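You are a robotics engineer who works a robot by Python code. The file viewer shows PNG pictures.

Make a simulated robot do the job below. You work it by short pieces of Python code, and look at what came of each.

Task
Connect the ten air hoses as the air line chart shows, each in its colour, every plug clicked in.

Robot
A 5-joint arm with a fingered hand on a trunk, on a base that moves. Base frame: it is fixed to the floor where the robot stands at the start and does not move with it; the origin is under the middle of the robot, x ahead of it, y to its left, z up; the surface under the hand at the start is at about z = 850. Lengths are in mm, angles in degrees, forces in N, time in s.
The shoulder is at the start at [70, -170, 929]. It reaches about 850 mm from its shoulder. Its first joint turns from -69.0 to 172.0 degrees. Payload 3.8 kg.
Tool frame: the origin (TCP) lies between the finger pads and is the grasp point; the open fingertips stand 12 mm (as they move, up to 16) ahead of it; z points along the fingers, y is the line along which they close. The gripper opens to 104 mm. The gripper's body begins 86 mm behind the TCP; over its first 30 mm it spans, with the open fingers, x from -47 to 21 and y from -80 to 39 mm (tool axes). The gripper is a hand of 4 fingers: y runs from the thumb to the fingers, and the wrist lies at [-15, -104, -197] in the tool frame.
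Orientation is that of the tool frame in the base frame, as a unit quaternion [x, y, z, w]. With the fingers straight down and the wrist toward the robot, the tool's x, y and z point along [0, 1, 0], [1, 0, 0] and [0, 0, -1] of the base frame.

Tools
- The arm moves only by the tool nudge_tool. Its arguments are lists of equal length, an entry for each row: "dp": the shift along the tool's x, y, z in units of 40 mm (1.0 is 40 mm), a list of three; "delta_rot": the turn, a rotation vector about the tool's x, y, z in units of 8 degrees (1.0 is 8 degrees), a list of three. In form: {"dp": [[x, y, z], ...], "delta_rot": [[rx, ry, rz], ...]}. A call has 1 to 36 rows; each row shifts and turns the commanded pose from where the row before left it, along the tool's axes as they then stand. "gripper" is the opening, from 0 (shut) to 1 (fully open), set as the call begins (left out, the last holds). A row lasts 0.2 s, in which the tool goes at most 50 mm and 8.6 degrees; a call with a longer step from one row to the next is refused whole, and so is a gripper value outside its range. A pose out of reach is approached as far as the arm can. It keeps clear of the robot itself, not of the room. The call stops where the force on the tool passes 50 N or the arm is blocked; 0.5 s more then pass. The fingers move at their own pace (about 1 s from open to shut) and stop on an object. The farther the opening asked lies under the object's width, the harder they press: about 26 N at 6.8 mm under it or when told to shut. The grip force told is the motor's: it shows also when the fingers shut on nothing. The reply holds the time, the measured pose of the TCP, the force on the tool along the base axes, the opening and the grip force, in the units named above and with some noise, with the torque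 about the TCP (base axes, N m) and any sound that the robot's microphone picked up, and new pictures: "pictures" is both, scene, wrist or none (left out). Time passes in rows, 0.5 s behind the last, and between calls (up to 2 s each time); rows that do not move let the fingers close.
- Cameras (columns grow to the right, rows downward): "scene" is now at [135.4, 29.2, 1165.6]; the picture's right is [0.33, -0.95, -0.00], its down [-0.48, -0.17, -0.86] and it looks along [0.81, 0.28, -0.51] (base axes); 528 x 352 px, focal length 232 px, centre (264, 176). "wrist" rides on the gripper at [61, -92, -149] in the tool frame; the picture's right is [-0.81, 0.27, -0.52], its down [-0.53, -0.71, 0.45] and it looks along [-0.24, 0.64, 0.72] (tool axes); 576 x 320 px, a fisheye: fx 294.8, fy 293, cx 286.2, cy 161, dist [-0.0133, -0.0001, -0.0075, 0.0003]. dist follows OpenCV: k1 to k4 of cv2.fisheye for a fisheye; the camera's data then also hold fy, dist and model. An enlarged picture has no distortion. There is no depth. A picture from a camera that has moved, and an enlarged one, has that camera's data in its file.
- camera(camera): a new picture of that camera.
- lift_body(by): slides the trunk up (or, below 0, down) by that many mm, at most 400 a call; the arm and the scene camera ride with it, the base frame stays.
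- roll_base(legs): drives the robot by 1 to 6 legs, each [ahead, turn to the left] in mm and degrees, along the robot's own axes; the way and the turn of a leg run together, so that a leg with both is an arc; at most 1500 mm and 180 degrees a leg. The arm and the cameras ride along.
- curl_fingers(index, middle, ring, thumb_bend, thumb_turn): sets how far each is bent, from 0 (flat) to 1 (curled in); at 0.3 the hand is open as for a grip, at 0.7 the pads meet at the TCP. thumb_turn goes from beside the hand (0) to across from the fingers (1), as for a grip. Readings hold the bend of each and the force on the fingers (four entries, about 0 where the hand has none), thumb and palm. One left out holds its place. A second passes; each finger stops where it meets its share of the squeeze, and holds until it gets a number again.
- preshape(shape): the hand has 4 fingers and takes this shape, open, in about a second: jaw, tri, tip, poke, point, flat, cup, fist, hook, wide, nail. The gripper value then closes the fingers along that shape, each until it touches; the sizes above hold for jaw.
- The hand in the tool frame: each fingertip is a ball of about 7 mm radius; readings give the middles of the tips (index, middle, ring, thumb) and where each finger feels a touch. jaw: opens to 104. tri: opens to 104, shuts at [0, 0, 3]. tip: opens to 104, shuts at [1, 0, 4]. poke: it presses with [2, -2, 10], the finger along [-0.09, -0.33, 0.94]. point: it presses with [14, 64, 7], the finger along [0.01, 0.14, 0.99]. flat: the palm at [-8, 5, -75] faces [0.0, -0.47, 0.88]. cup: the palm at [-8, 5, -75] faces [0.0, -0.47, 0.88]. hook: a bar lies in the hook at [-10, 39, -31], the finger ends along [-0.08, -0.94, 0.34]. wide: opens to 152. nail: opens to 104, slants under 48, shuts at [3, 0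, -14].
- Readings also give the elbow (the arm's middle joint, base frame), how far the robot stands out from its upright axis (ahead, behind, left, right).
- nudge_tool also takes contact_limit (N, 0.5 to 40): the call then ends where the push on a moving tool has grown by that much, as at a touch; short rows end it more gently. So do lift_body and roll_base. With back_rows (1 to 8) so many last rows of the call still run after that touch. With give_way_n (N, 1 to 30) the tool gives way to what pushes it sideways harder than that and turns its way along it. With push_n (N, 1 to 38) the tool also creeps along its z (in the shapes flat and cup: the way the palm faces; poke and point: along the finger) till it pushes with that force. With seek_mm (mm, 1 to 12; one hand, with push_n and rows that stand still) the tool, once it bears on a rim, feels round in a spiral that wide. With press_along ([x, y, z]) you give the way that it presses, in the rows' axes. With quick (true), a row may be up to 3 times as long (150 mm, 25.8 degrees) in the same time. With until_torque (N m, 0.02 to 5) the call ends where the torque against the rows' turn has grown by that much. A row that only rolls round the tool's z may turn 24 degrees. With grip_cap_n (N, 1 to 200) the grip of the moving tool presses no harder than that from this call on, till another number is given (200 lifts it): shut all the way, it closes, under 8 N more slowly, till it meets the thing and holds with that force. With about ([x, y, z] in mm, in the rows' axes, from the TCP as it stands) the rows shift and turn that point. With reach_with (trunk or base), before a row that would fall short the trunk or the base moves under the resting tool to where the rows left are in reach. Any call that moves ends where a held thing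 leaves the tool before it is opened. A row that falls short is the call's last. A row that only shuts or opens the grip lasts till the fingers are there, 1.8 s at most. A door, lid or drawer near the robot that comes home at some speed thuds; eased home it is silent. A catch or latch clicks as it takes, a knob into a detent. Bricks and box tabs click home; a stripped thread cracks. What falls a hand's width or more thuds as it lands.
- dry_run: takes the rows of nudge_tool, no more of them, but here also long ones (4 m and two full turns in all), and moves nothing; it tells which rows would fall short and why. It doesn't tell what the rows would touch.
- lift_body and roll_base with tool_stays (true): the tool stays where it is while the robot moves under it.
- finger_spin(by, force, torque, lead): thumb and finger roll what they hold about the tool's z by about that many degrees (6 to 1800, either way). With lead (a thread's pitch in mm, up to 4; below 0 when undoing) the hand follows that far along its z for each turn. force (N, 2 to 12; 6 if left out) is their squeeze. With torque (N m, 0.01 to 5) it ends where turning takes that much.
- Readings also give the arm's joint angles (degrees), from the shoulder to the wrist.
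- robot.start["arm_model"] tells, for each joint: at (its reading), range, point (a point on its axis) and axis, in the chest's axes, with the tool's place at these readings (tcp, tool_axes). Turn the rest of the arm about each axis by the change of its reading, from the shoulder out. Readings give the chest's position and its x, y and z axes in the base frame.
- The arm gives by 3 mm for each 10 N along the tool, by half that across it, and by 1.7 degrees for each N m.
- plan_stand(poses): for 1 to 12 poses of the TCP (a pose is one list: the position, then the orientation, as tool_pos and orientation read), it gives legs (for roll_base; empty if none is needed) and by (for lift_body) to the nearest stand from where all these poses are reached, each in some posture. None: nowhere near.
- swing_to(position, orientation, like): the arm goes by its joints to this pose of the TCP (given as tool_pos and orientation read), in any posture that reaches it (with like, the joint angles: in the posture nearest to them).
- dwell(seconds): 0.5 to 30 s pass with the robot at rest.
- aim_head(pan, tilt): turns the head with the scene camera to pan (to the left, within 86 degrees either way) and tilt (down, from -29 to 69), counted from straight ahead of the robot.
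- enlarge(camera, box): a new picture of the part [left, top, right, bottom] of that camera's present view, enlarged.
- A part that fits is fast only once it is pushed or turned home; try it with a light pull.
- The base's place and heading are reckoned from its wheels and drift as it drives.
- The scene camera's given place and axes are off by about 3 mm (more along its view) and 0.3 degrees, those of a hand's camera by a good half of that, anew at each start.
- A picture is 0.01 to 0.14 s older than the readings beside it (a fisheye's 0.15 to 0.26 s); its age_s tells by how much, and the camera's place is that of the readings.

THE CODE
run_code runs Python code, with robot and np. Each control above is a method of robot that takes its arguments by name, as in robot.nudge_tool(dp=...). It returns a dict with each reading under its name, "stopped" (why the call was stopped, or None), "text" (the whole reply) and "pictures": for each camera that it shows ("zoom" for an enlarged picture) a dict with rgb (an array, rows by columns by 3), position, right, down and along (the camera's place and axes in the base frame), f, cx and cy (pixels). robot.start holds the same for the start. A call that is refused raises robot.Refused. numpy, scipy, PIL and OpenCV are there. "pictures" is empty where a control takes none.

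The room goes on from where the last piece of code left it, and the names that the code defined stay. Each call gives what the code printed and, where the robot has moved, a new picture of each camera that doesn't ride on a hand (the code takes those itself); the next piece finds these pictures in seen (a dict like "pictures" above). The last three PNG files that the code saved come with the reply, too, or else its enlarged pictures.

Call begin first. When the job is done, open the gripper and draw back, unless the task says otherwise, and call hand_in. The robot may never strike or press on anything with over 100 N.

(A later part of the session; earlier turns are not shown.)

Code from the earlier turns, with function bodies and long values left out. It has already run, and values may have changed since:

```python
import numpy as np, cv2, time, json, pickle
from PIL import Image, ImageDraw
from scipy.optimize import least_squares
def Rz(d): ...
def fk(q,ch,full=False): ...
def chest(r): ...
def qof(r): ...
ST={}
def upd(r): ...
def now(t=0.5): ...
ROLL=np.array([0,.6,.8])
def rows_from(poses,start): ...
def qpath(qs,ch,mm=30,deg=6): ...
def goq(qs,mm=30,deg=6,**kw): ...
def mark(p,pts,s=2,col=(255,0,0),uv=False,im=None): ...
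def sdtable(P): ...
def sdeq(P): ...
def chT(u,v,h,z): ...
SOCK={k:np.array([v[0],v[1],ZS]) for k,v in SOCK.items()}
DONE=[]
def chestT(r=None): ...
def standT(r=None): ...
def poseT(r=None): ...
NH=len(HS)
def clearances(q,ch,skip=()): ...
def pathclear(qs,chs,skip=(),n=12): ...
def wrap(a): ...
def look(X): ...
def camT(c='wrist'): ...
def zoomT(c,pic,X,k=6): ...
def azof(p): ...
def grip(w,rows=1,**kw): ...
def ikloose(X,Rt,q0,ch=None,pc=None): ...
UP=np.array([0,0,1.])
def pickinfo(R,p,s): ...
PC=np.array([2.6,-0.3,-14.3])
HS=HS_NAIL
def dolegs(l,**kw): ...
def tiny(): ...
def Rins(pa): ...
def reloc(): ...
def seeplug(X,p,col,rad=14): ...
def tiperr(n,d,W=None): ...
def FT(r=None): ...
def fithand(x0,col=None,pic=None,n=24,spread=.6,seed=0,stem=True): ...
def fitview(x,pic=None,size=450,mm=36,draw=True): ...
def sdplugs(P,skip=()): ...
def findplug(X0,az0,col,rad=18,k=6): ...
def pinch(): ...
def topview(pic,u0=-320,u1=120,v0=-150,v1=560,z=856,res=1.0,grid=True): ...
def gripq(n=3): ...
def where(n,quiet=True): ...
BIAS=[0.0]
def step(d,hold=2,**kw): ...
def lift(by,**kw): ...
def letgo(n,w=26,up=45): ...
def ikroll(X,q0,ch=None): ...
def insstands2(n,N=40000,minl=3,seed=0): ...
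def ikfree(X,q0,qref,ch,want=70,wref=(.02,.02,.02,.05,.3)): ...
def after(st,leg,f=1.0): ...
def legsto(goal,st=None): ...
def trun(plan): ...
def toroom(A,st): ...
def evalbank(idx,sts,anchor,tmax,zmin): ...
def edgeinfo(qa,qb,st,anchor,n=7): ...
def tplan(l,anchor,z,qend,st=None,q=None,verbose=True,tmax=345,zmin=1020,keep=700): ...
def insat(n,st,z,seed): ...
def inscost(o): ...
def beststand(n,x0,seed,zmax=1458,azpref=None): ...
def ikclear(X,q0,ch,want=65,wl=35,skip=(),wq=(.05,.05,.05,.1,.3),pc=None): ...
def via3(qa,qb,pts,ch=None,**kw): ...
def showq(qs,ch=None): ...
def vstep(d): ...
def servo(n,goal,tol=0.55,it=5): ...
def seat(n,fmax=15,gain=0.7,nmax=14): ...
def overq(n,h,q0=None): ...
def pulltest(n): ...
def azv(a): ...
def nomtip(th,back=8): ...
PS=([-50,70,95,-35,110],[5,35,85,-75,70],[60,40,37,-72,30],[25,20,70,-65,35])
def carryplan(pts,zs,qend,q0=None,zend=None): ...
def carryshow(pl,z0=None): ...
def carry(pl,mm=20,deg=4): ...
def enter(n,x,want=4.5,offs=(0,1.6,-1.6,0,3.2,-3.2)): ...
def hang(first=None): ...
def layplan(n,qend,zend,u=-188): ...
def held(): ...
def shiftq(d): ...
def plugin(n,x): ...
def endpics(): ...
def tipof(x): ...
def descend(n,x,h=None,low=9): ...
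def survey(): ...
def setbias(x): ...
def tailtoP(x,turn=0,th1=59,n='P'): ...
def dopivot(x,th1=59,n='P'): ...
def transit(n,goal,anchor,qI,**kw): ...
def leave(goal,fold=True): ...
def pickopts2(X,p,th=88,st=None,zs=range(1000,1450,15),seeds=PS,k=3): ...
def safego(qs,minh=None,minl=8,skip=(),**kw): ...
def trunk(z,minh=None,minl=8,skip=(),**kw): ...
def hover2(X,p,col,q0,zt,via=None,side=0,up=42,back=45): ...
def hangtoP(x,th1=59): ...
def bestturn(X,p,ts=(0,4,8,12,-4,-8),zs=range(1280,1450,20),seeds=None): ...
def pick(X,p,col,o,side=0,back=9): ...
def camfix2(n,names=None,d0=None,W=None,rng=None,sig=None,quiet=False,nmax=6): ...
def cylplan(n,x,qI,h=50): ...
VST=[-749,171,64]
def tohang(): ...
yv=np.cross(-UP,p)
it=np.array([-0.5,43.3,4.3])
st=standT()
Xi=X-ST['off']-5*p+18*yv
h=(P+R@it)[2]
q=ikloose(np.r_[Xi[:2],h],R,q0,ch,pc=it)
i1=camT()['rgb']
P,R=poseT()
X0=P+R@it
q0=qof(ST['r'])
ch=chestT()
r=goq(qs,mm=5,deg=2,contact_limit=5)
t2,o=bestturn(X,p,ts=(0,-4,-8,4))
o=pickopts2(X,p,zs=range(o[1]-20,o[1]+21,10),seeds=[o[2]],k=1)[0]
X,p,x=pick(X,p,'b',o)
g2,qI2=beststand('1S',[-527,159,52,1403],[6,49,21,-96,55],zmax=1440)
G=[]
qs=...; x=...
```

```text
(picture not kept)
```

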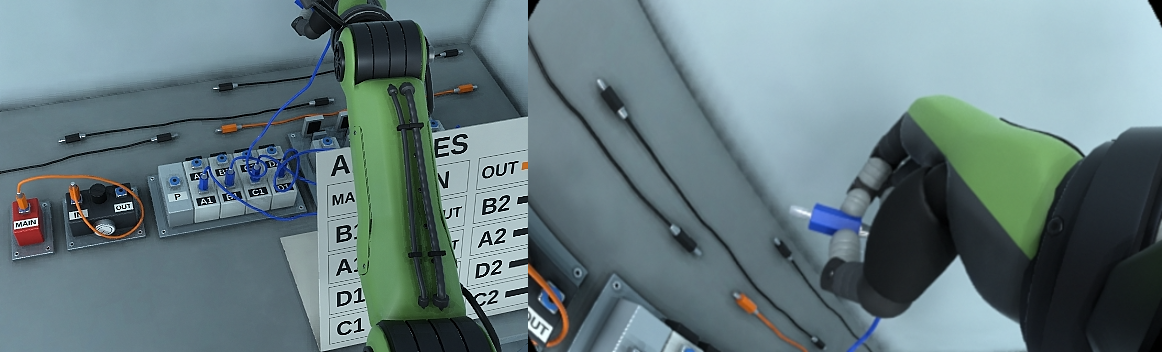

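```python
tiny()
safego(qs[0],mm=15,deg=3); now(); i1=camT()['rgb']; safego(qs[1],mm=12,deg=3); now(); held(); print(FT())
x=fithand(x,n=16); ST['tip']=tipof(x); ST['d']=camfix2('1S'); print(tiperr('1S',ST['d'],ST['W']))
Image.fromarray(np.hstack([cv2.resize(i1,(756,420)),cv2.resize(np.array(mark(ST['W'],[SOCK['1S']-ST['d']],2)),(756,420))])).save('a.png')
```

```text
[ 0.02 -0.24  0.4 ]
inhand th=-72.6 yaw=-2.7 roll=-27 tip=[34.  -2.7 -4.8] (+-0.0) score=0.44 axis-mid=[-0.2  0.5  0.7] grip at -7.3
fix [ 2.7 -1.8 -0.2] 1S:0.68/0.0 1O:0.62/0.1 2O:0.65/0.1 3O:0.64/0.1 4O:0.64/0.3
(array([ 5.84, -2.01, 61.21]), array([ 0.04, -0.02, -1.  ]))
at 2408 s; hardest press of base, trunk or arm so far: 42 N; pictures: scene, t.png, a.png
```

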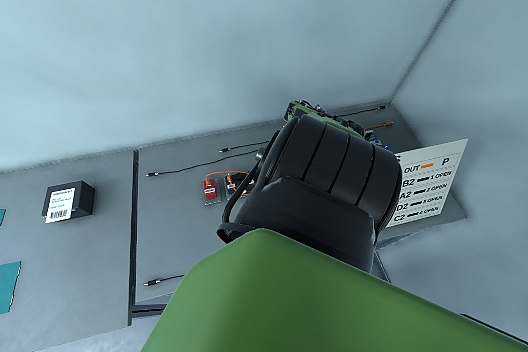

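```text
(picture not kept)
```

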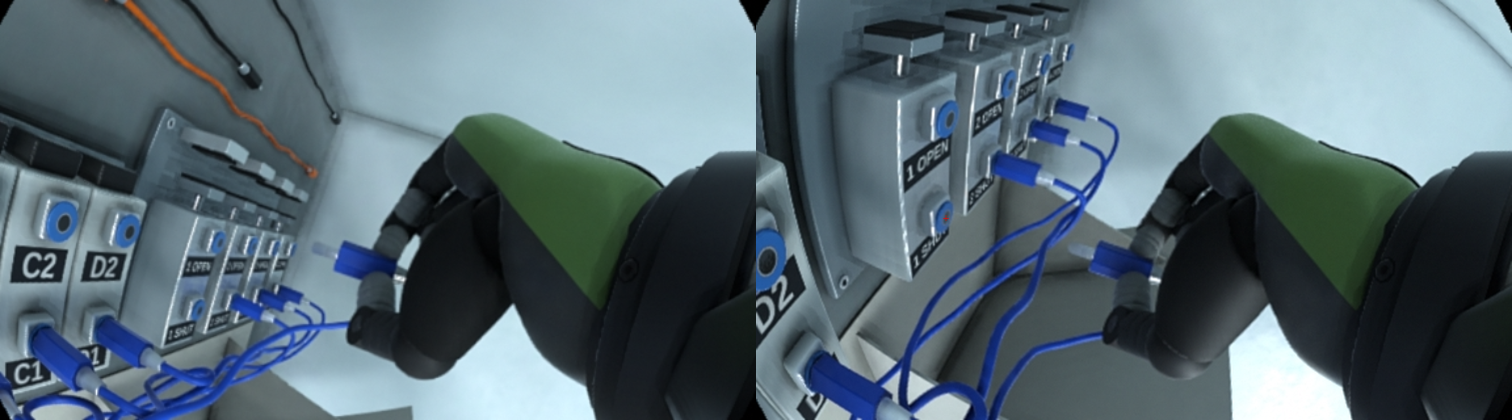

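```python
tiny()
def fullclear(n):
    e=where(n); c,C=chestT(); a,b=clearances(qof(ST['r']),(c-[0,0,e[2]+13],C),[n]); print('at depth: hard %.0f'%a.min(),b[:NH].round().astype(int),'arm %.0f'%b[NH:].min()); return a.min(),b[2:].min()
x=descend('1S',x); setbias(x); h,l=fullclear('1S')
if l>2 and h>25:
    x=plugin('1S',x); letgo('1S',up=min(45,1482-standT()[3])); endpics(); print(pinch(),qof(ST['r']),standT())
```

```text
inhand th=-72.0 yaw=-4.3 roll=-21 tip=[33.4 -3.4 -4. ] (+-0.0) score=0.40 axis-mid=[-0.1  0.8  0.6] grip at -7.2
fix [ 1.9 -1.3 -0.1] 1S:0.66/0.0 1O:0.56/0.1 D2:0.61/0.2 2O:0.61/0.1 3O:0.66/0.3
over 1S [-2.2  1.1  9.7] lean [ 0.7 -1.3] [   8.   46.   18. -101.   56.] z 1432 hard 70 low 28
at depth: hard 59 [23 22 24 31 34 38 27 32 28 33 42 24 39 42 58 58 71 71 43 41 45 17 38] arm 56
enter 0 [-0.2  0.4  2.3] 0.1:1.8 0.9:6.9 at along -0.0 side -0.7
inhand th=-71.4 yaw=-5.3 roll=-27 tip=[33.  -4.2 -3.9] (+-0.2) score=0.34 axis-mid=[-0.3  0.7  1.1] grip at -7.2
enter 1.6 [-1.  -1.5  2.5] -0.1:3.3 at along 1.2 side -0.4
inhand th=-70.1 yaw=-5.0 roll=-26 tip=[32.7 -4.3 -3.5] (+-0.2) score=0.39 axis-mid=[-0.2  0.1  0.7] grip at -7.5
enter -1.6 [1.1 1.6 3. ] 0.7:0.5 2.2:2.2 3.7:4.5 5.3:2.7 at along -1.5 side -0.2
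inhand th=-73.0 yaw=-5.2 roll=-24 tip=[33.2 -4.4 -5.2] (+-0.3) score=0.31 axis-mid=[-0.1  0.   0.4] grip at -7.3
5.3:2.7(2.9,0.4) 6.2:6.6(1.9,0.1) 8.0:9.2(1.3,-0.2) 8.3:11.0(0.2,-0.3) 10.7:10.5(0.4,-0.3) ['heard: snap'] 12.8:10.2(0.5,-0.1) 13.2:14.2(0.4,-0.0)
snap True [ 2.1 -0.7 14.2]
pull [14.4, 0.5, -4.3] depth 10.6 []
let go [ 0.1 -0.1 -0. ]  []
[  -1.66 -220.74  976.13] [   6.2   46.2   20.4 -101.9   55.8] [-495.35  146.89   51.88 1454.8 ]
at 2448 s; hardest press of base, trunk or arm so far: 42 N; pictures: scene, t.png, a.png
```

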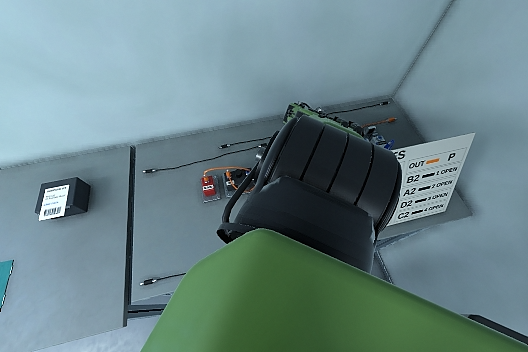

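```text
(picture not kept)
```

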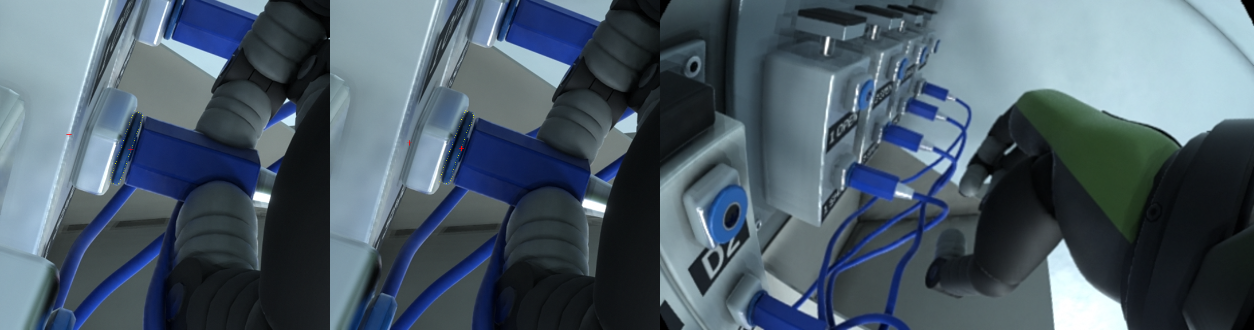

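```python
tiny()
trunk(1482,minl=-3); now(); print(FT())
safego([qs[1],qs[0],ST['qback']],mm=15,deg=3,minl=3); now()
nomtip(70); D0=list(DONE)
for n in ('C2','4O','D2','3O','A2','2O','B2','1O'):
    T=insstands2(n,40000,minl=4); print(n,len(T)); T=T[T[:,13]<0]
    if n[1]=='2':
        for lo,hi in ((-80,-40),(-95,-80),(-110,-95),(-150,-110)):
            t_=T[(T[:,13]>lo)&(T[:,13]<=hi)]
            if len(t_): t_=t_[np.argmin(t_[:,12]+(t_[:,0]+750)/400)]; print('   ',t_.round(1).tolist())
    else:
        for t_ in T[:2]: print('   ',t_.round(1).tolist())
    DONE.append(n)
DONE[:]=D0; print(DONE)
```

```text
[ 0.14 -0.12  0.31]
C2 141
    [-705.6, 261.9, 59.1, 1268.2, -9.5, 65.8, 42.9, -76.5, 36.3, 141.7, 4.2, 111.0, 1.0, -69.3]
    [-647.0, 234.9, 61.0, 1296.3, -3.2, 61.0, 38.2, -91.3, 40.1, 140.1, 12.4, 85.7, 0.2, -86.3]
    [-638.5, 204.6, 62.1, 1251.9, 5.1, 63.6, 34.4, -102.7, 37.4, 126.5, 16.5, 97.8, 0.7, -98.0]
    [-537.3, 172.7, 61.4, 1360.7, 11.1, 51.2, 22.4, -107.3, 52.3, 88.3, 23.8, 51.3, 1.8, -114.6]
4O 14
    [-421.7, -77.8, 51.1, 1453.2, 2.5, 40.9, 29.0, -103.4, 61.9, 48.4, 18.0, 47.6, 1.1, -118.5]
    [-397.1, 88.8, 43.2, 1407.9, -0.7, 49.1, 22.4, -89.2, 53.2, 47.7, 19.0, 46.6, 1.2, -119.0]
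D2 19
3O 40
    [-429.7, 55.3, 53.5, 1462.4, -9.4, 42.8, 31.7, -89.7, 60.7, 44.9, 6.9, 48.7, 1.0, -104.8]
    [-421.7, -14.5, 51.1, 1453.2, 2.5, 40.9, 29.0, -103.4, 61.9, 48.4, 18.0, 47.6, 1.1, -118.5]
A2 48
    [-605.4, 203.6, 67.0, 1342.9, -0.2, 54.1, 40.4, -105.3, 47.7, 159.5, 23.8, 73.7, 1.5, -92.3]
    [-597.3, 213.3, 66.3, 1332.4, 4.7, 54.8, 33.7, -106.8, 47.3, 135.2, 23.8, 61.2, 1.3, -99.6]
2O 22
    [-429.7, 118.6, 53.5, 1462.4, -9.4, 42.8, 31.7, -89.7, 60.7, 49.3, 23.8, 48.4, 0.8, -104.8]
    [-421.7, 48.8, 51.1, 1453.2, 2.5, 40.9, 29.0, -103.4, 61.9, 48.4, 23.8, 47.6, 1.1, -118.5]
B2 0
1O 39
    [-421.7, 112.1, 51.1, 1453.2, 2.5, 40.9, 29.0, -103.4, 61.9, 62.6, 24.0, 47.6, 1.0, -118.5]
    [-434.1, 65.4, 55.5, 1464.3, 0.1, 39.2, 33.4, -105.0, 63.7, 48.6, 26.2, 47.1, 1.0, -112.7]
['MAIN', 'IN', 'C1', '4S', 'D1', '3S', 'A1', '2S', 'B1', '1S']
at 2457 s; hardest press of base, trunk or arm so far: 42 N; pictures: scene, t.png
```

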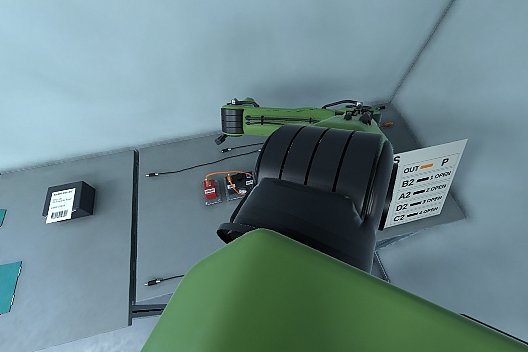

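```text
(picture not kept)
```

```python
tiny()
def clearmap(n,done,ths=(62,70),azs=range(-150,-39,10)):
    D0=list(DONE); DONE.extend(done)
    for th in ths:
        nomtip(th); tip,pa=ST['tip']; R0=Rins(pa); a0=azof(R0@ROLL); out=[]
        for az in azs:
            R=Rz(az-a0)@R0; P=SOCK[n]-12*UP-R@tip; C=P+HS[:,:3]@R.T; b=np.minimum(np.minimum(sdtable(C),sdeq(C)),sdplugs(C,[n]))-HS[:,3]; out.append(f'{az}:{b[2:].min():.0f}')
        print(n,done,th,' '.join(out))
    DONE[:]=D0
clearmap('D2',['C2']); clearmap('B2',['A2','C2','D2']); clearmap('D2',[]); clearmap('C2',['D2']); clearmap('B2',['C2','D2']); clearmap('A2',['B2','C2','D2'])
clearmap('4O',['3O']); clearmap('2O',['1O','3O','D2']); clearmap('1O',['3O','4O','D2','C2','B2']); clearmap('P',['A2','B2'],azs=range(-100,21,10)); clearmap('P',['B2','C2'],ths=(86,75),azs=range(-100,21,10)); clearmap('P',['A2','B2'],ths=(86,75),azs=range(-100,21,10))
```

```text
D2 ['C2'] 62 -150:0 -140:-6 -130:-10 -120:-10 -110:-10 -100:-5 -90:-1 -80:4 -70:6 -60:1 -50:-5 -40:-4
D2 ['C2'] 70 -150:-0 -140:-7 -130:-10 -120:-10 -110:-9 -100:-7 -90:-2 -80:-2 -70:-2 -60:-2 -50:-7 -40:-7
B2 ['A2', 'C2', 'D2'] 62 -150:-6 -140:-6 -130:-10 -120:-10 -110:-10 -100:-5 -90:-1 -80:4 -70:3 -60:1 -50:-5 -40:-4
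B2 ['A2', 'C2', 'D2'] 70 -150:-6 -140:-7 -130:-10 -120:-10 -110:-9 -100:-7 -90:-1 -80:-4 -70:-8 -60:-2 -50:-7 -40:-7
D2 [] 62 -150:25 -140:25 -130:25 -120:25 -110:24 -100:18 -90:14 -80:11 -70:6 -60:1 -50:-5 -40:-4
D2 [] 70 -150:24 -140:24 -130:24 -120:24 -110:23 -100:12 -90:-2 -80:-2 -70:-2 -60:-2 -50:-7 -40:-7
C2 ['D2'] 62 -150:-6 -140:-5 -130:-0 -120:5 -110:11 -100:17 -90:14 -80:11 -70:6 -60:1 -50:-5 -40:-4
C2 ['D2'] 70 -150:-6 -140:-4 -130:1 -120:7 -110:13 -100:17 -90:13 -80:3 -70:4 -60:-0 -50:-6 -40:-7
B2 ['C2', 'D2'] 62 -150:-6 -140:-5 -130:-0 -120:5 -110:11 -100:17 -90:14 -80:9 -70:3 -60:1 -50:-5 -40:-4
B2 ['C2', 'D2'] 70 -150:-6 -140:-4 -130:1 -120:7 -110:13 -100:17 -90:13 -80:-4 -70:-8 -60:-2 -50:-7 -40:-7
A2 ['B2', 'C2', 'D2'] 62 -150:-6 -140:-5 -130:-0 -120:5 -110:11 -100:17 -90:23 -80:3 -70:-7 -60:5 -50:-0 -40:-4
A2 ['B2', 'C2', 'D2'] 70 -150:-6 -140:-4 -130:1 -120:7 -110:13 -100:18 -90:24 -80:-6 -70:-21 -60:-2 -50:-1 -40:-4
4O ['3O'] 62 -150:16 -140:12 -130:9 -120:4 -110:-0 -100:-7 -90:-4 -80:-6 -70:-9 -60:-2 -50:-0 -40:-4
4O ['3O'] 70 -150:16 -140:11 -130:8 -120:3 -110:-1 -100:-9 -90:-6 -80:-13 -70:-13 -60:-2 -50:-5 -40:-10
2O ['1O', '3O', 'D2'] 62 -150:9 -140:12 -130:9 -120:4 -110:-0 -100:-7 -90:-4 -80:-6 -70:-4 -60:-8 -50:-0 -40:-4
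2O ['1O', '3O', 'D2'] 70 -150:9 -140:11 -130:8 -120:2 -110:-1 -100:-9 -90:-6 -80:-13 -70:-8 -60:-5 -50:-5 -40:-10
1O ['3O', '4O', 'D2', 'C2', 'B2'] 62 -150:27 -140:27 -130:28 -120:28 -110:27 -100:21 -90:-1 -80:-19 -70:-13 -60:-7 -50:-0 -40:-4
1O ['3O', '4O', 'D2', 'C2', 'B2'] 70 -150:26 -140:26 -130:27 -120:27 -110:25 -100:12 -90:-6 -80:-18 -70:-19 -60:-3 -50:-1 -40:-4
P ['A2', 'B2'] 62 -100:5 -90:9 -80:-1 -70:14 -60:21 -50:25 -40:25 -30:25 -20:18 -10:12 0:5 10:-1 20:-6
P ['A2', 'B2'] 70 -100:6 -90:1 -80:-4 -70:-2 -60:5 -50:24 -40:24 -30:24 -20:18 -10:11 0:5 10:-1 20:-6
P ['B2', 'C2'] 86 -100:5 -90:-19 -80:-34 -70:-26 -60:0 -50:5 -40:5 -30:5 -20:5 -10:5 0:4 10:-2 20:-6
P ['B2', 'C2'] 75 -100:18 -90:-11 -80:-16 -70:-16 -60:-0 -50:23 -40:23 -30:23 -20:17 -10:11 0:4 10:-2 20:-6
P ['A2', 'B2'] 86 -100:5 -90:-19 -80:-34 -70:-26 -60:0 -50:5 -40:5 -30:5 -20:5 -10:5 0:4 10:-2 20:-6
P ['A2', 'B2'] 75 -100:7 -90:-11 -80:-16 -70:-16 -60:-0 -50:23 -40:23 -30:23 -20:17 -10:11 0:4 10:-2 20:-6
at 2457 s; hardest press of base, trunk or arm so far: 42 N; pictures: t.png
```

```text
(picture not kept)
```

```python
tiny()
leave(VST)
X,p,sc=findplug([-263,510,856],95,'k')
t,o=bestturn(X,p,ts=(0,5,10,15,20,-5,-10),zs=range(1100,1450,25),seeds=PS[1:])
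Image.fromarray(np.hstack([cv2.resize(ST['mid'],(792,528)),cv2.resize(ST['pv'],(528,528))])).save('a.png')
```

```text
legs [[0.0, -59.0], [-128.0, 0.0]] stand [-628.2  164.1   -7.8 1482.7] 
legs [[0.0, 1.0], [-124.0, 0.0], [0.0, 69.0]] stand [-748.1  171.4   66.5 1484.1] 
[-747.9  170.6   64.4 1484.1]
head sees [-262.9  505.8] az 89 score 144
turn 20 cost 0.15 z 1325 [ -9.  37. 104. -92.  93.] {'th': 87.8, 'yaw': 0.1, 'tilt': -0.3}
at 2476 s; hardest press of base, trunk or arm so far: 42 N; pictures: scene, t.png, a.png
```

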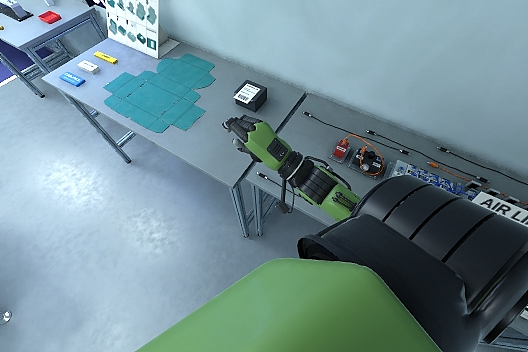

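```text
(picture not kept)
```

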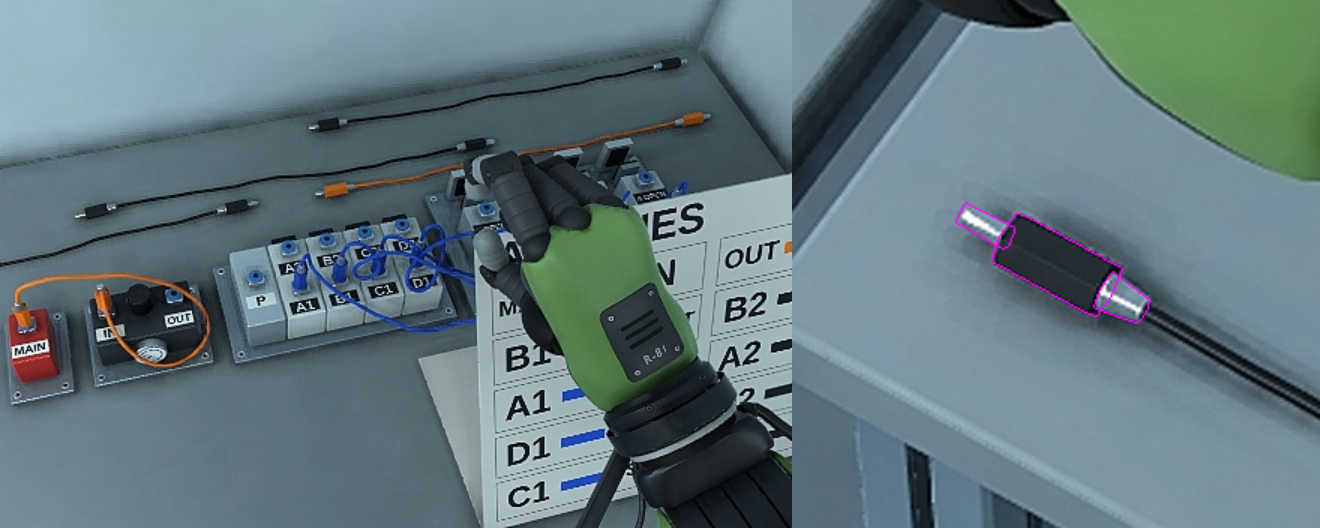

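```python
tiny()
dolegs([0,0,t]); o=pickopts2(X,p,zs=range(o[1]-40,o[1]+41,10),seeds=[o[2]],k=1)[0]
X,p,x=pick(X,p,'k',o)
```

```text
legs [[0.0, 20.0]] stand [-748.   170.9   84.6 1484.1] 
cost 0.10 z 1325 [-10.  37. 104. -92.  93.] hard 279 {'th': 87.9, 'yaw': 0.1, 'tilt': -0.2}
plug [-269.25  509.06  856.1 ] az 89.2 score 188 off [-1.74 -0.03  0.2 ]
grab [87.8, 0.1, -0.0] down [ 1.1 -0.3  2.2] (1.3, 0.0) on table (0.9, 16.0, 26.3) lifted (0.7, 13.4, 26.0)
(0.6, 12.7, 25.7)
inhand th=-88.0 yaw=-2.0 roll=-13 tip=[ 37.2  -2.8 -11.8] (+-0.0) score=0.39 axis-mid=[-0.1 -0.1  1.7] grip at -9.9
at 2500 s; hardest press of base, trunk or arm so far: 42 N; pictures: scene, t.png, a.png
```

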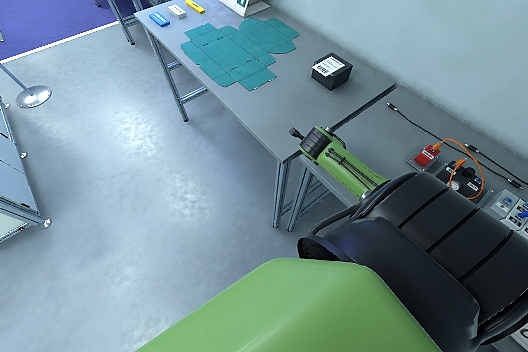

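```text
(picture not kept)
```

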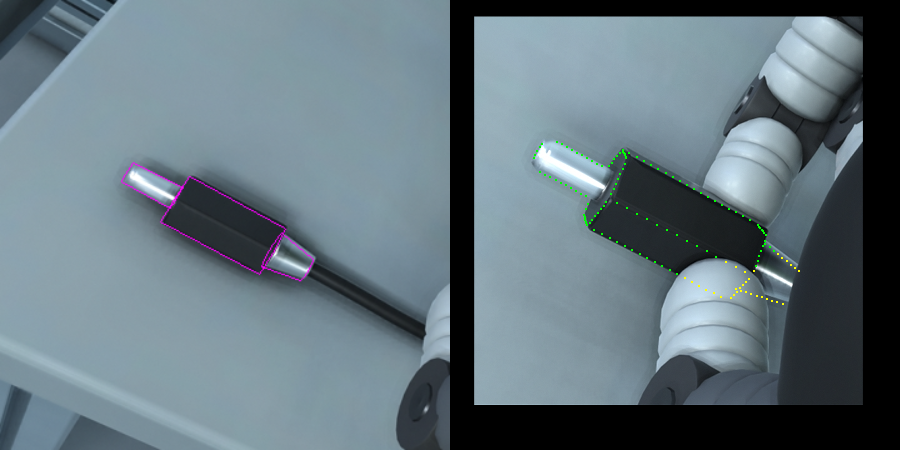

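```python
tiny()
trunk(1478,minl=0); held(); dolegs([0,0,64-standT()[2]]); held(); print(pinch())
hang(first=[(-175,380,1130),(-165,430,1270)])
x=hangtoP(x,56); x=dopivot(x,56); lift(50); now(1)
W=camT(); Image.fromarray(np.hstack([cv2.resize(W['rgb'],(810,450)),fitview(x)])).save('a.png')
nomtip(69); gA,qA=beststand('D2',[-630,165,62,1260],[5,63,34,-102,37],zmax=1380,azpref=-108); ST['tip']=tipof(x)
```

```text
legs [[0.0, -21.0]] stand [-747.1  172.9   63.7 1477.4] 
[-182.22  307.92 1025.29]
inhand th=-88.5 yaw=-2.3 roll=-22 tip=[ 38.   -4.  -14.5] (+-0.1) score=0.44 axis-mid=[-0.  -0.7 -0.2] grip at -9.1
pivot plan cost 1.25 z 1214 [-48.  86.  89. -90.  52.] [  11.   65.   58. -104.   34.] low [15. 25. 28. 32. 23. 20. 25. 20. 12.] hard 107
inhand th=-88.6 yaw=-2.5 roll=-22 tip=[ 38.7  -3.8 -14.7] (+-0.0) score=0.42 axis-mid=[-0.  -0.8 -0.5] grip at -10.2
fix [ 1.2 -1.1 -0.2] P:0.65/0.0 A2:0.63/0.1 2O:0.45/0.8
inhand th=-88.2 yaw=-2.7 roll=-22 tip=[ 38.6  -3.9 -14.5] (+-0.0) score=0.43 axis-mid=[-0.  -0.8 -0.5] grip at -10.1
fix [ 1.2 -1.3 -0.6] P:0.85/0.0 A2:0.74/0.2 OUT:0.81/0.0
over P [ 1.4 -0.8  9.3] lean [0.2 0. ]
enter 0 [ 0.6 -0.3  2.6] 0.8:3.0 1.7:5.2 at along -0.2 side -1.3
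inhand th=-86.0 yaw=-1.2 roll=-23 tip=[ 37.8  -2.3 -12.2] (+-0.0) score=0.43 axis-mid=[-0.  -0.2  0. ] grip at -9.2
enter 1.6 [ 1.6 -1.   2.7] 0.9:1.8 1.5:5.1 at along 2.0 side -0.7
inhand th=-85.6 yaw=-3.5 roll=-23 tip=[ 37.3  -3.6 -11.9] (+-0.0) score=0.42 axis-mid=[ 0.  -0.1 -0.4] grip at -9.5
enter -1.6 [-1.4  0.3  3. ] 0.5:0.2 2.5:1.3 4.1:2.8 at along -0.8 side -0.0
inhand th=-84.9 yaw=-3.2 roll=-24 tip=[ 37.1  -3.4 -11.4] (+-0.0) score=0.42 axis-mid=[ 0.  -0.  -0.3] grip at -9.3
pivot F [[0.1, -0.7, 2.4], [-0.2, -0.6, 2.1], [-0.1, -0.5, 1.4]] out 0.0 []
inhand th=-60.0 yaw=-0.4 roll=-28 tip=[32.7 -3.1  1.7] (+-0.1) score=0.43 axis-mid=[ 0.5 -0.9 -1. ] grip at -8.4
(3.5, 12.9, 26.2)
D2 stand [-608.  235.   56. 1275.] cost 0.52 [  3.  62.  36. -99.  39.] e 0.0 hard 106 low 14 arm 59 base 54 az -100
at 2569 s; hardest press of base, trunk or arm so far: 42 N; pictures: scene, t.png, a.png
```

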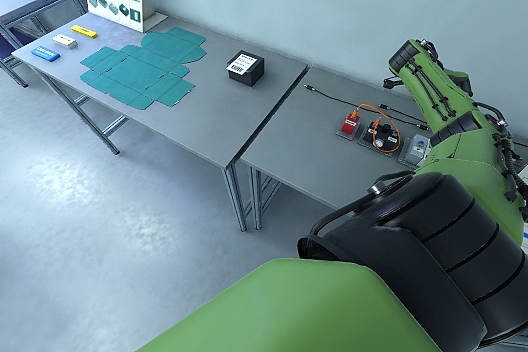

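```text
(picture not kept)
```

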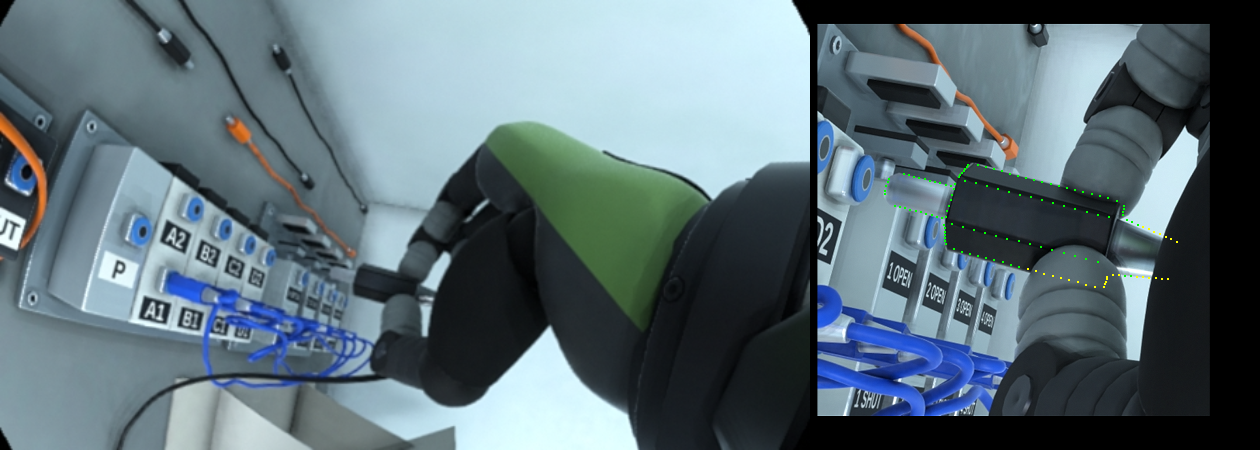

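```python
tiny()
lib='''
QREF=np.array([10,35,115,-90,55.])
def turnhang(hd,X=(-190,400,1400)):
    t=wrap(hd-standT()[2])*1.02; n=int(np.ceil(abs(t)/15))
    for i in range(n):
        st=standT(); q=ikfree(np.array(X,float),qof(ST['r']),QREF,chT(*after(st,[0,t/n],0.5))); safego(q,mm=18,deg=4); upd(robot.roll_base(legs=[[0,float(t/n)]])); held()
    now(4); print('turned',standT().round(1),pinch().round())
def laypath(pts):
    q=qof(ST['r']); out=[]
    for X_ in pts: q=ikfree(np.array(X_,float),q,QREF,chestT(),want=55); out.append(q)
    return out
def tplanX(l,A,z,qend,**kw):
    SOCK['T']=np.array(A,float)-37*UP
    try: return tplan(l,'T',z,qend,**kw)
    finally: del SOCK['T']
'''
open('lib77.py','w').write(lib); exec(lib)
nomtip(69); gA,qA=beststand('D2',[-608,225,56,1275],qA,zmax=1380,azpref=-114); ST['tip']=tipof(x)
hang(); print(gripq(2)); l=legsto(gA); turnhang(standT()[2]+l[0])
qs=laypath([(-235,420,1380),(-245,420,1280),(-248,320,1200),(-245,190,1160),(-225,40,1130)]); showq(qs); print(np.round(pathclear([qof(ST['r'])]+qs,chestT())))
```

```text
D2 stand [-607.  234.   56. 1277.] cost 0.73 [  3.  62.  36. -99.  39.] e 0.0 hard 105 low 14 arm 59 base 54 az -100
(0.5, 13.6, 25.6)
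turned [-747.4  170.1   22.9 1481.5] [-165.  331. 1398.]
[  39.  -14.  118. -104.   50.] [-185.  372. 1374.] x [0.12 0.67 0.73] z [ 0.04  0.73 -0.68] hard 392 low 348
[  32.  -14.  111. -104.   51.] [-199.  375. 1270.] x [0.25 0.75 0.61] z [-0.13  0.65 -0.75] hard 391 low 332
[  16.  -11.  122. -104.   55.] [-248.  320. 1200.] x [0.39 0.72 0.57] z [-0.13  0.66 -0.74] hard 369 low 321
[   6.    6.  131. -102.   55.] [-245.  190. 1160.] x [0.39 0.83 0.41] z [ 0.01  0.43 -0.9 ] hard 258 low 300
[  -1.   29.  127. -101.   55.] [-225.   40. 1130.] x [0.41 0.91 0.04] z [ 0.03  0.03 -1.  ] hard 133 low 263
[133. 264. 310.]
at 2600 s; hardest press of base, trunk or arm so far: 42 N; pictures: scene, t.png
```

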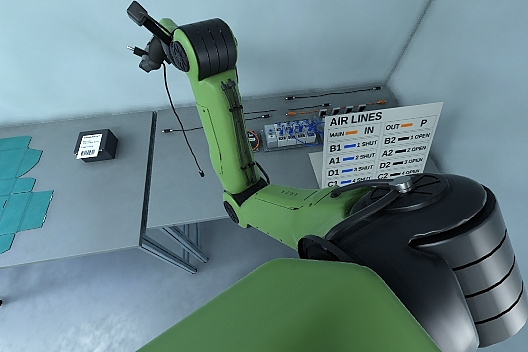

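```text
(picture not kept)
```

```python
tiny()
safego(qs,mm=15,deg=4); held(); now(1)
H=look([-200,200,860]); z=zoomT('scene',H,[-180,200,860],2)
Image.fromarray(np.hstack([cv2.resize(z['rgb'],(705,470)),topview(z,-320,150,-150,450)])).save('a.png')
```

```text
at 2607 s; hardest press of base, trunk or arm so far: 42 N; pictures: scene, t.png, a.png
```

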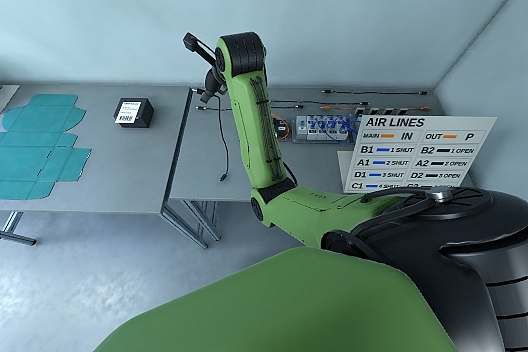

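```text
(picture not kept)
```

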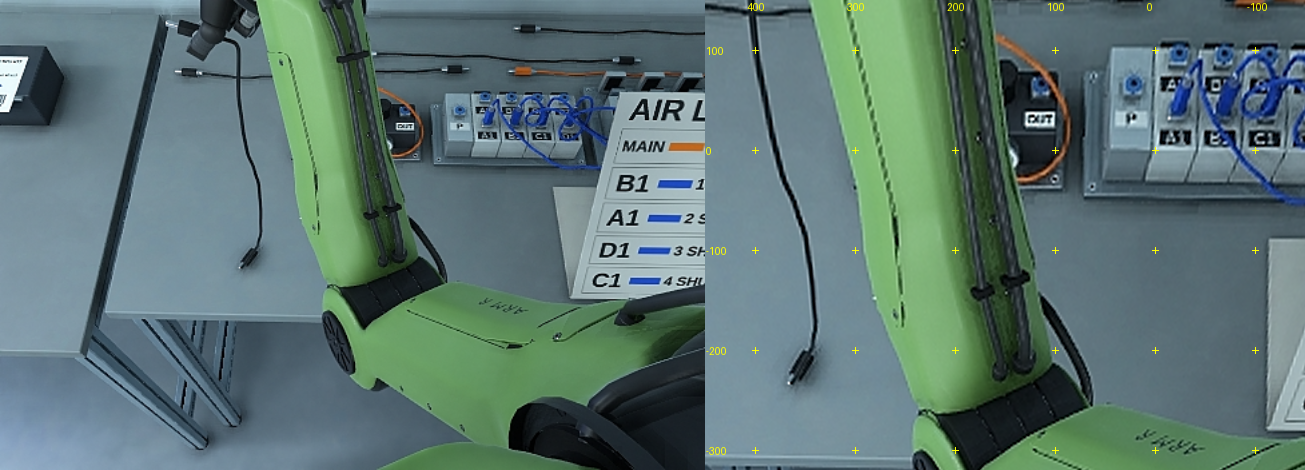

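```python
tiny()
print(qof(ST['r']),pinch(),standT())
ch=chest(ST['r']); P=qpath([qof(ST['r'])]+qs[2:],ch,15,4); dp,dr=rows_from(P,fk(qof(ST['r']),ch)); print(len(dp))
print(robot.dry_run(dp=dp[:36],delta_rot=dr[:36])['text'][:900])
```

```text
[  31.    -9.   110.6 -103.9   47.3] [-182.47  340.82 1248.89] [-747.36  169.96   22.86 1481.5 ]
29
would fall short: row 5, 6 (row 5: the arm would meet the robot's body; short by 15.0 mm and 2.0 degrees; another posture of the arm reaches the last pose; with reach_with the robot looks for a place from which the rows are in reach)
fingertips at the last pose, as now bent (base frame): [[289.0, 331.0, 1129.0], [273.0, 322.0, 1173.0], [265.0, 307.0, 1180.0], [269.0, 336.0, 1130.0]]
at 2607 s; hardest press of base, trunk or arm so far: 42 N; pictures: scene, t.png
```

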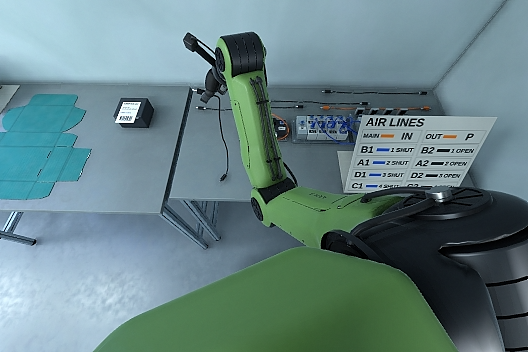

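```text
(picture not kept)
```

```python
tiny()
lib='''
def goq(qs,mm=30,deg=6,**kw):
    r=ST['r']; ch=chest(r); q=qof(r)
    if np.ndim(qs)==1: qs=[qs]
    P=qpath([q]+list(qs),ch,mm,deg); dp,dr=rows_from(P,fk(q,ch))
    for i in range(0,len(dp),36):
        r=upd(robot.nudge_tool(dp=dp[i:i+36],delta_rot=dr[i:i+36],**kw))
        if r['stopped']: return r
        e=np.linalg.norm(fk(qof(r),ch)[0]-P[min(i+35,len(P)-1)][0])
        if e>14: print(r['text'][-400:]); raise Exception('fell short by %.0f'%e)
    return r
def ikfree(X,q0,qref,ch,want=70,wref=(.02,.02,.02,.05,.3)):
    lo=np.array([-58,-4,22,-104,-165]); hi=np.array([150,80,132,104,165.])
    def f(y):
        P,R=fk(y,ch); a,b=clearances(y,ch)
        return np.r_[0.3*(P+R@PC-X),0.05*(y-q0),np.array(wref)*(y-qref),0.3*np.maximum(0,want-a),0.3*np.maximum(0,want-b),0.3*max(0,35-y[2])]
    return least_squares(f,np.clip(q0,lo+.1,hi-.1),bounds=(lo,hi),max_nfev=40).x
'''
open('lib78.py','w').write(lib); exec(lib)
qs=laypath([(-210,270,1205),(-240,170,1160),(-225,40,1130)]); showq(qs)
safego(qs,mm=15,deg=4); held(); now(1)
H=look([-200,200,860]); z=zoomT('scene',H,[-180,200,860],2)
Image.fromarray(np.hstack([cv2.resize(z['rgb'],(705,470)),topview(z,-320,150,-150,450)])).save('a.png')
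```

```text
[  18.   -3.  122. -103.   55.] [-210.  270. 1205.] x [0.37 0.76 0.53] z [-0.02  0.57 -0.82] hard 323 low 304
[   6.   10.  131. -102.   55.] [-240.  170. 1160.] x [0.38 0.85 0.37] z [ 0.03  0.39 -0.92] hard 244 low 301
[  -1.   29.  128. -100.   55.] [-225.   40. 1130.] x [0.41 0.91 0.04] z [ 0.03  0.03 -1.  ] hard 133 low 264
at 2615 s; hardest press of base, trunk or arm so far: 42 N; pictures: scene, t.png, a.png
```

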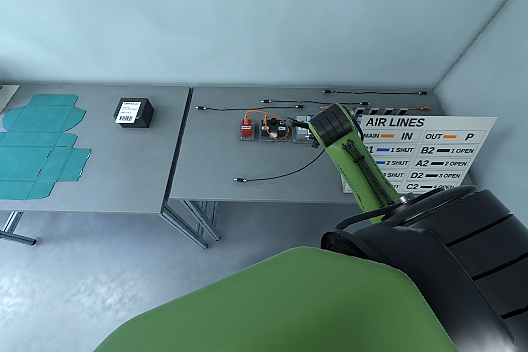

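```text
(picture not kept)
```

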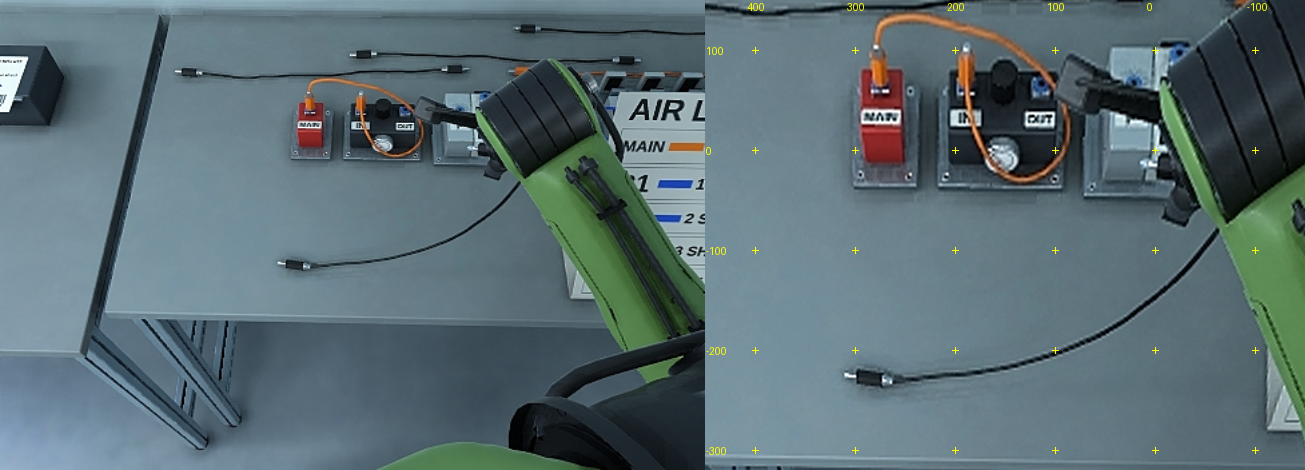

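```python
tiny()
l=legsto(gA); print(l); chg=chT(*gA[:3],1478); qe=ikroll(np.array([-60,-30,1090.]),np.array([-30,62,95,-100,45.]),chg); print(qe.round())
plan=tplanX(l,(-228,262,853),standT()[3],qe,tmax=410,zmin=1040)
```

```text
[np.float64(1.3449707681251084), np.float64(154.81395730402394), np.float64(31.795116019881988)]
[ -50.   65.  107. -106.   45.]
[0. 1.] [ -7.  19. 122. -84.  60.] [-243.   96. 1064.] [-242.  108. 1064.] z [ 0.   0.3 -1. ]
[77.  0.] [ -7.  19. 122. -84.  60.] [-242.  108. 1064.] [-171.  140. 1064.] z [ 0.   0.3 -1. ]
[77.  0.] [ -7.  19. 122. -84.  60.] [-171.  140. 1064.] [-100.  172. 1064.] z [ 0.   0.3 -1. ]
[ 0. 11.] [-12.  20. 125. -83.  62.] [-126.  162. 1056.] [-121.  252. 1056.] z [ 0.   0.3 -1. ]
[ 0. 11.] [-18.  34. 125. -86.  45.] [-115.  149. 1048.] [-108.  241. 1048.] z [-0.  -0.2 -1. ]
[ 0. 11.] [-32.  50. 125. -88.  34.] [-111.  111. 1046.] [ -97.  204. 1046.] z [ 0.1 -0.6 -0.8]
cost 3.7 bad [] hard 134 low 129 tether 355 last [ 78. 113. 414.] base 54 end [-607.  234.   56. 1482.]
at 2615 s; hardest press of base, trunk or arm so far: 42 N; pictures: t.png
```

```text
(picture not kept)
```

```python
tiny()
trun(plan); reloc(); st=standT(); print(st.round(1),pinch().round())
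x=fithand(x,n=16); ST['tip']=tipof(x); L=[]
for z in range(1220,1380,10): o2=insat('D2',st,z,qA); L.append((inscost(o2),z,o2))
for c,z,o2 in sorted(L,key=lambda a:a[0])[:4]: print('cost %.2f z %d'%(c,z),o2[0].round(),'e %.1f hard %.0f low %.0f arm %.0f base %.0f az %.0f'%o2[1:])
c,zD,o2=min(L,key=lambda a:a[0]); qD=o2[0]
pl=carryplan([(-110,80,1060),(-70,-20,1060),(-10,-80,1055)],[1478,1450,1410],qD,zend=zD+105); carryshow(pl)
```

```text
stand [-603.7  232.1   56.3 1479.6] (1.5, 13.1, 25.9)
loc: too few []
loc n=6/6 score=0.95 rot=0.12 shift=[0.39 2.72] res=0.9 MAIN IN OUT A1 A2 B1
[-604.   236.    56.4 1480.9] [ -95.  209. 1045.]
inhand th=-73.6 yaw=-2.8 roll=-24 tip=[35.8 -3.3 -4.2] (+-0.0) score=0.42 axis-mid=[-0.4  0.2  1.4] grip at -9.5
cost 0.80 z 1240 [   2.   65.   37. -104.   35.] e 0.0 hard 101 low 15 arm 51 base 51 az -103
cost 0.90 z 1230 [   3.   65.   36. -106.   34.] e 0.0 hard 102 low 20 arm 51 base 51 az -105
cost 0.94 z 1250 [   1.   64.   38. -103.   36.] e 0.0 hard 100 low 11 arm 51 base 51 az -102
cost 1.02 z 1220 [   4.   66.   36. -107.   34.] e 0.0 hard 102 low 21 arm 50 base 51 az -106
[ -46.   58.  124. -101.   35.] 1478 [-110.   80. 1060.] x [-0.6  0.3 -0.8] [164. 121. 291.]
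[ -50.   64.  110. -106.   35.] 1450 [ -69.  -20. 1059.] x [-0.4  0.1 -0.9] [ 84. 118. 234.]
[ -45.   66.   91. -106.   35.] 1410 [  -9.  -80. 1054.] x [-0.3 -0.  -1. ] [ 75.  93. 167.]
[   2.   65.   37. -104.   35.] 1345 [  51. -127. 1038.] x [ 0.3  0.1 -1. ] [ 89.  84. 122.]
at 2632 s; hardest press of base, trunk or arm so far: 42 N; pictures: scene, t.png
```

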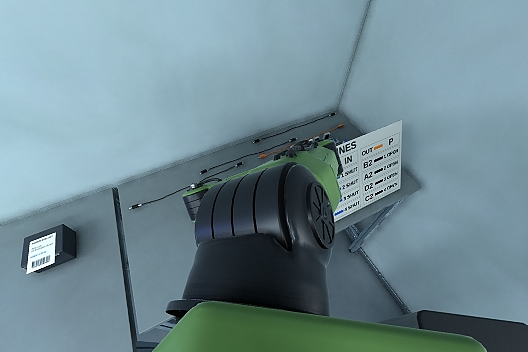

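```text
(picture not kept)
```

```python
tiny()
zD=1235; qD=insat('D2',st,zD,qD)[0]
pl=carryplan([(-110,80,1060),(-70,-20,1060),(-10,-80,1055),(25,-110,1050)],[1478,1440,1390,1355],qD,zend=zD+105); carryshow(pl); carry(pl); now()
x=fithand(x,n=12); ST['tip']=tipof(x); ST['d']=camfix2('D2'); print(tiperr('D2',ST['d'],ST['W']))
Image.fromarray(np.array(mark(ST['W'],[SOCK['D2']-ST['d']],2))).save('a.png')
```

```text
[ -47.   59.  124. -100.   34.] 1478 [-110.   80. 1060.] x [-0.6  0.3 -0.8] [164. 121. 293.]
[ -53.   66.  112. -106.   34.] 1440 [ -69.  -20. 1059.] x [-0.5  0.  -0.9] [ 83. 125. 245.]
[ -54.   71.   97. -106.   35.] 1390 [  -9.  -80. 1054.] x [-0.3 -0.2 -0.9] [ 70.  92. 176.]
[  14.   64.   25. -106.   34.] 1355 [  32. -115. 1045.] x [ 0.3  0.2 -0.9] [ 86.  74. 117.]
[   3.   65.   37. -105.   35.] 1340 [  51. -127. 1038.] x [ 0.3  0.1 -1. ] [105.  95. 155.]
inhand th=-72.5 yaw=-1.9 roll=28 tip=[36.5 -4.6 -6.5] (+-1.6) score=0.40 axis-mid=[ 0.8 -1.  -2.6] grip at -8.5
fix [ 2.9  0.4 -0.9] D2:0.63/0.0 C2:0.62/0.1 1O:0.62/0.1 2O:0.62/0.1 3O:0.58/0.1
(array([ 3.23,  1.51, 98.39]), array([-0.  , -0.02, -1.  ]))
at 2649 s; hardest press of base, trunk or arm so far: 42 N; pictures: scene, t.png, a.png
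```

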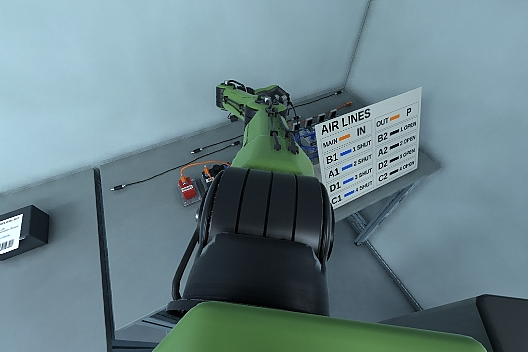

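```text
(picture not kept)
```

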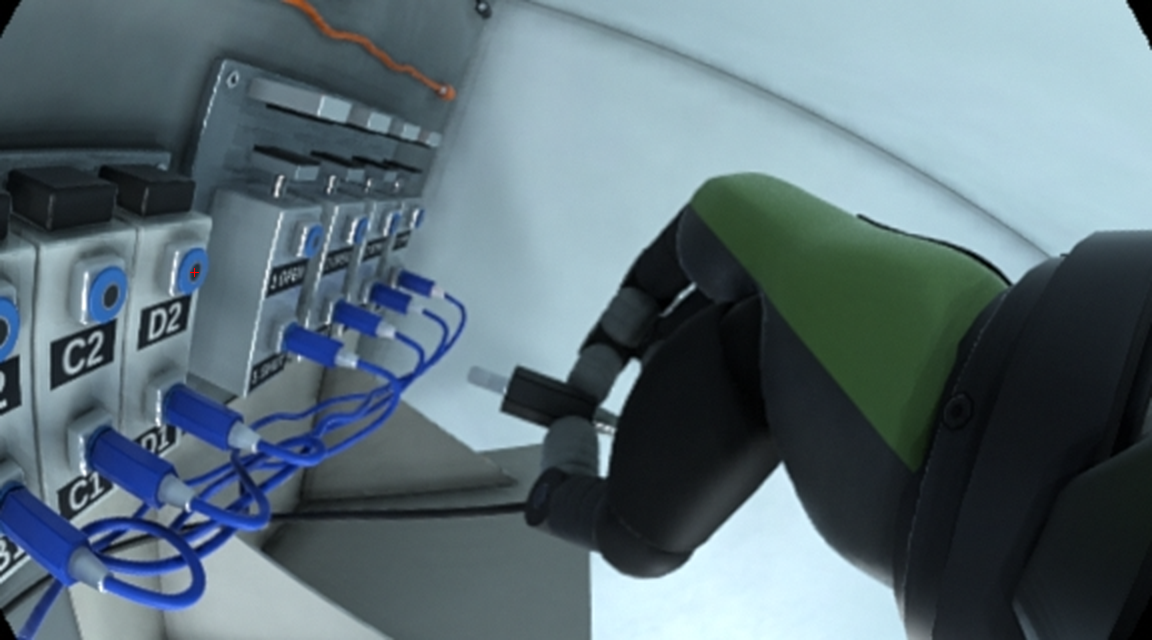

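```python
tiny()
lib='''
def setbias(x): BIAS[0]=float(np.interp(-x[3],[62,70,75,87],[-1.6,-1.3,-0.8,-0.5]))
'''
open('lib79.py','w').write(lib); exec(lib)
x=descend('D2',x); setbias(x); h,l=fullclear('D2')
if l>2 and h>25:
    x=plugin('D2',x); letgo('D2',up=45); endpics(); print(pinch(),qof(ST['r']),standT())
```

```text
inhand th=-72.4 yaw=-3.2 roll=28 tip=[36.1 -5.3 -6.4] (+-0.2) score=0.42 axis-mid=[ 0.7 -1.  -2.5] grip at -8.3
fix [ 2.1  1.  -0.5] D2:0.63/0.0 C2:0.65/0.0 B2:0.64/0.1 1O:0.50/0.2 2O:0.67/0.1
over D2 [-1.3  0.4  9.4] lean [ 1.5 -1.1] [   5.   65.   33. -105.   34.] z 1255 hard 106 low 22
at depth: hard 105 [25 24 27 35 40 52 17 26 31 31 41 40 40 60 49 69 76 76 56 45 51 20 45] arm 52
enter 0 [0.4 0.5 2.1] -0.2:1.7 0.5:5.2 at along -0.0 side -0.2
inhand th=-76.2 yaw=-7.3 roll=-25 tip=[35.9 -7.4 -8.7] (+-1.6) score=0.37 axis-mid=[ 0.5 -1.3 -2.8] grip at -8.4
enter 1.6 [-0.3 -0.   2.2] -0.7:3.8 at along 1.1 side 0.7
inhand th=-76.8 yaw=-7.3 roll=29 tip=[35.8 -7.3 -8.6] (+-0.0) score=0.39 axis-mid=[ 0.4 -1.2 -2.4] grip at -8.3
enter -1.6 [0.9 2.3 1.7] -1.0:4.5 at along -2.4 side 0.1
inhand th=-71.7 yaw=-2.6 roll=-26 tip=[36.1 -5.  -6.6] (+-1.2) score=0.40 axis-mid=[ 0.9 -1.2 -2.9] grip at -8.0
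enter 0 [0.3 1.1 2.8] -0.3:3.4 at along -0.7 side 0.7
inhand th=-72.2 yaw=-2.6 roll=28 tip=[36.1 -4.7 -6.3] (+-1.6) score=0.41 axis-mid=[ 0.7 -0.9 -2.4] grip at -8.2
enter 3.2 [-1.5 -0.7  2.8] -0.4:2.8 0.3:6.9 at along 3.1 side 1.0
inhand th=-72.9 yaw=-3.0 roll=29 tip=[36.1 -4.6 -6.3] (+-0.3) score=0.41 axis-mid=[ 0.6 -0.9 -2.2] grip at -8.6
enter -3.2 [1.4 4.2 2.5] 0.9:0.4 3.3:1.5 3.5:4.0 5.5:2.6 at along -3.1 side -0.2
inhand th=-70.7 yaw=-2.6 roll=28 tip=[35.2 -4.6 -5.9] (+-0.3) score=0.36 axis-mid=[ 1.  -0.8 -2.8] grip at -7.8
5.5:2.6(2.0,2.9) 6.0:4.6(1.3,2.0) 6.7:7.4(1.2,2.5) 7.6:11.2(0.8,1.8) 8.1:13.9(-0.1,0.6) 9.0:14.9(0.7,0.9) 10.0:16.8(-0.1,-0.3)
wiggle: sank 1.1 F [ 2.   3.3 15.1] [] 
snap False [ 2.   3.3 15.1]
Traceback (most recent call last):
  File "code244", line 8, in <module>
    x=plugin('D2',x); letgo('D2',up=45); endpics(); print(pinch(),qof(ST['r']),standT())
Exception: no click
at 2701 s; hardest press of base, trunk or arm so far: 42 N; pictures: scene, t.png
```

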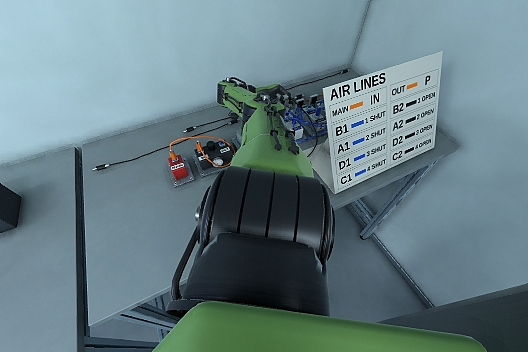

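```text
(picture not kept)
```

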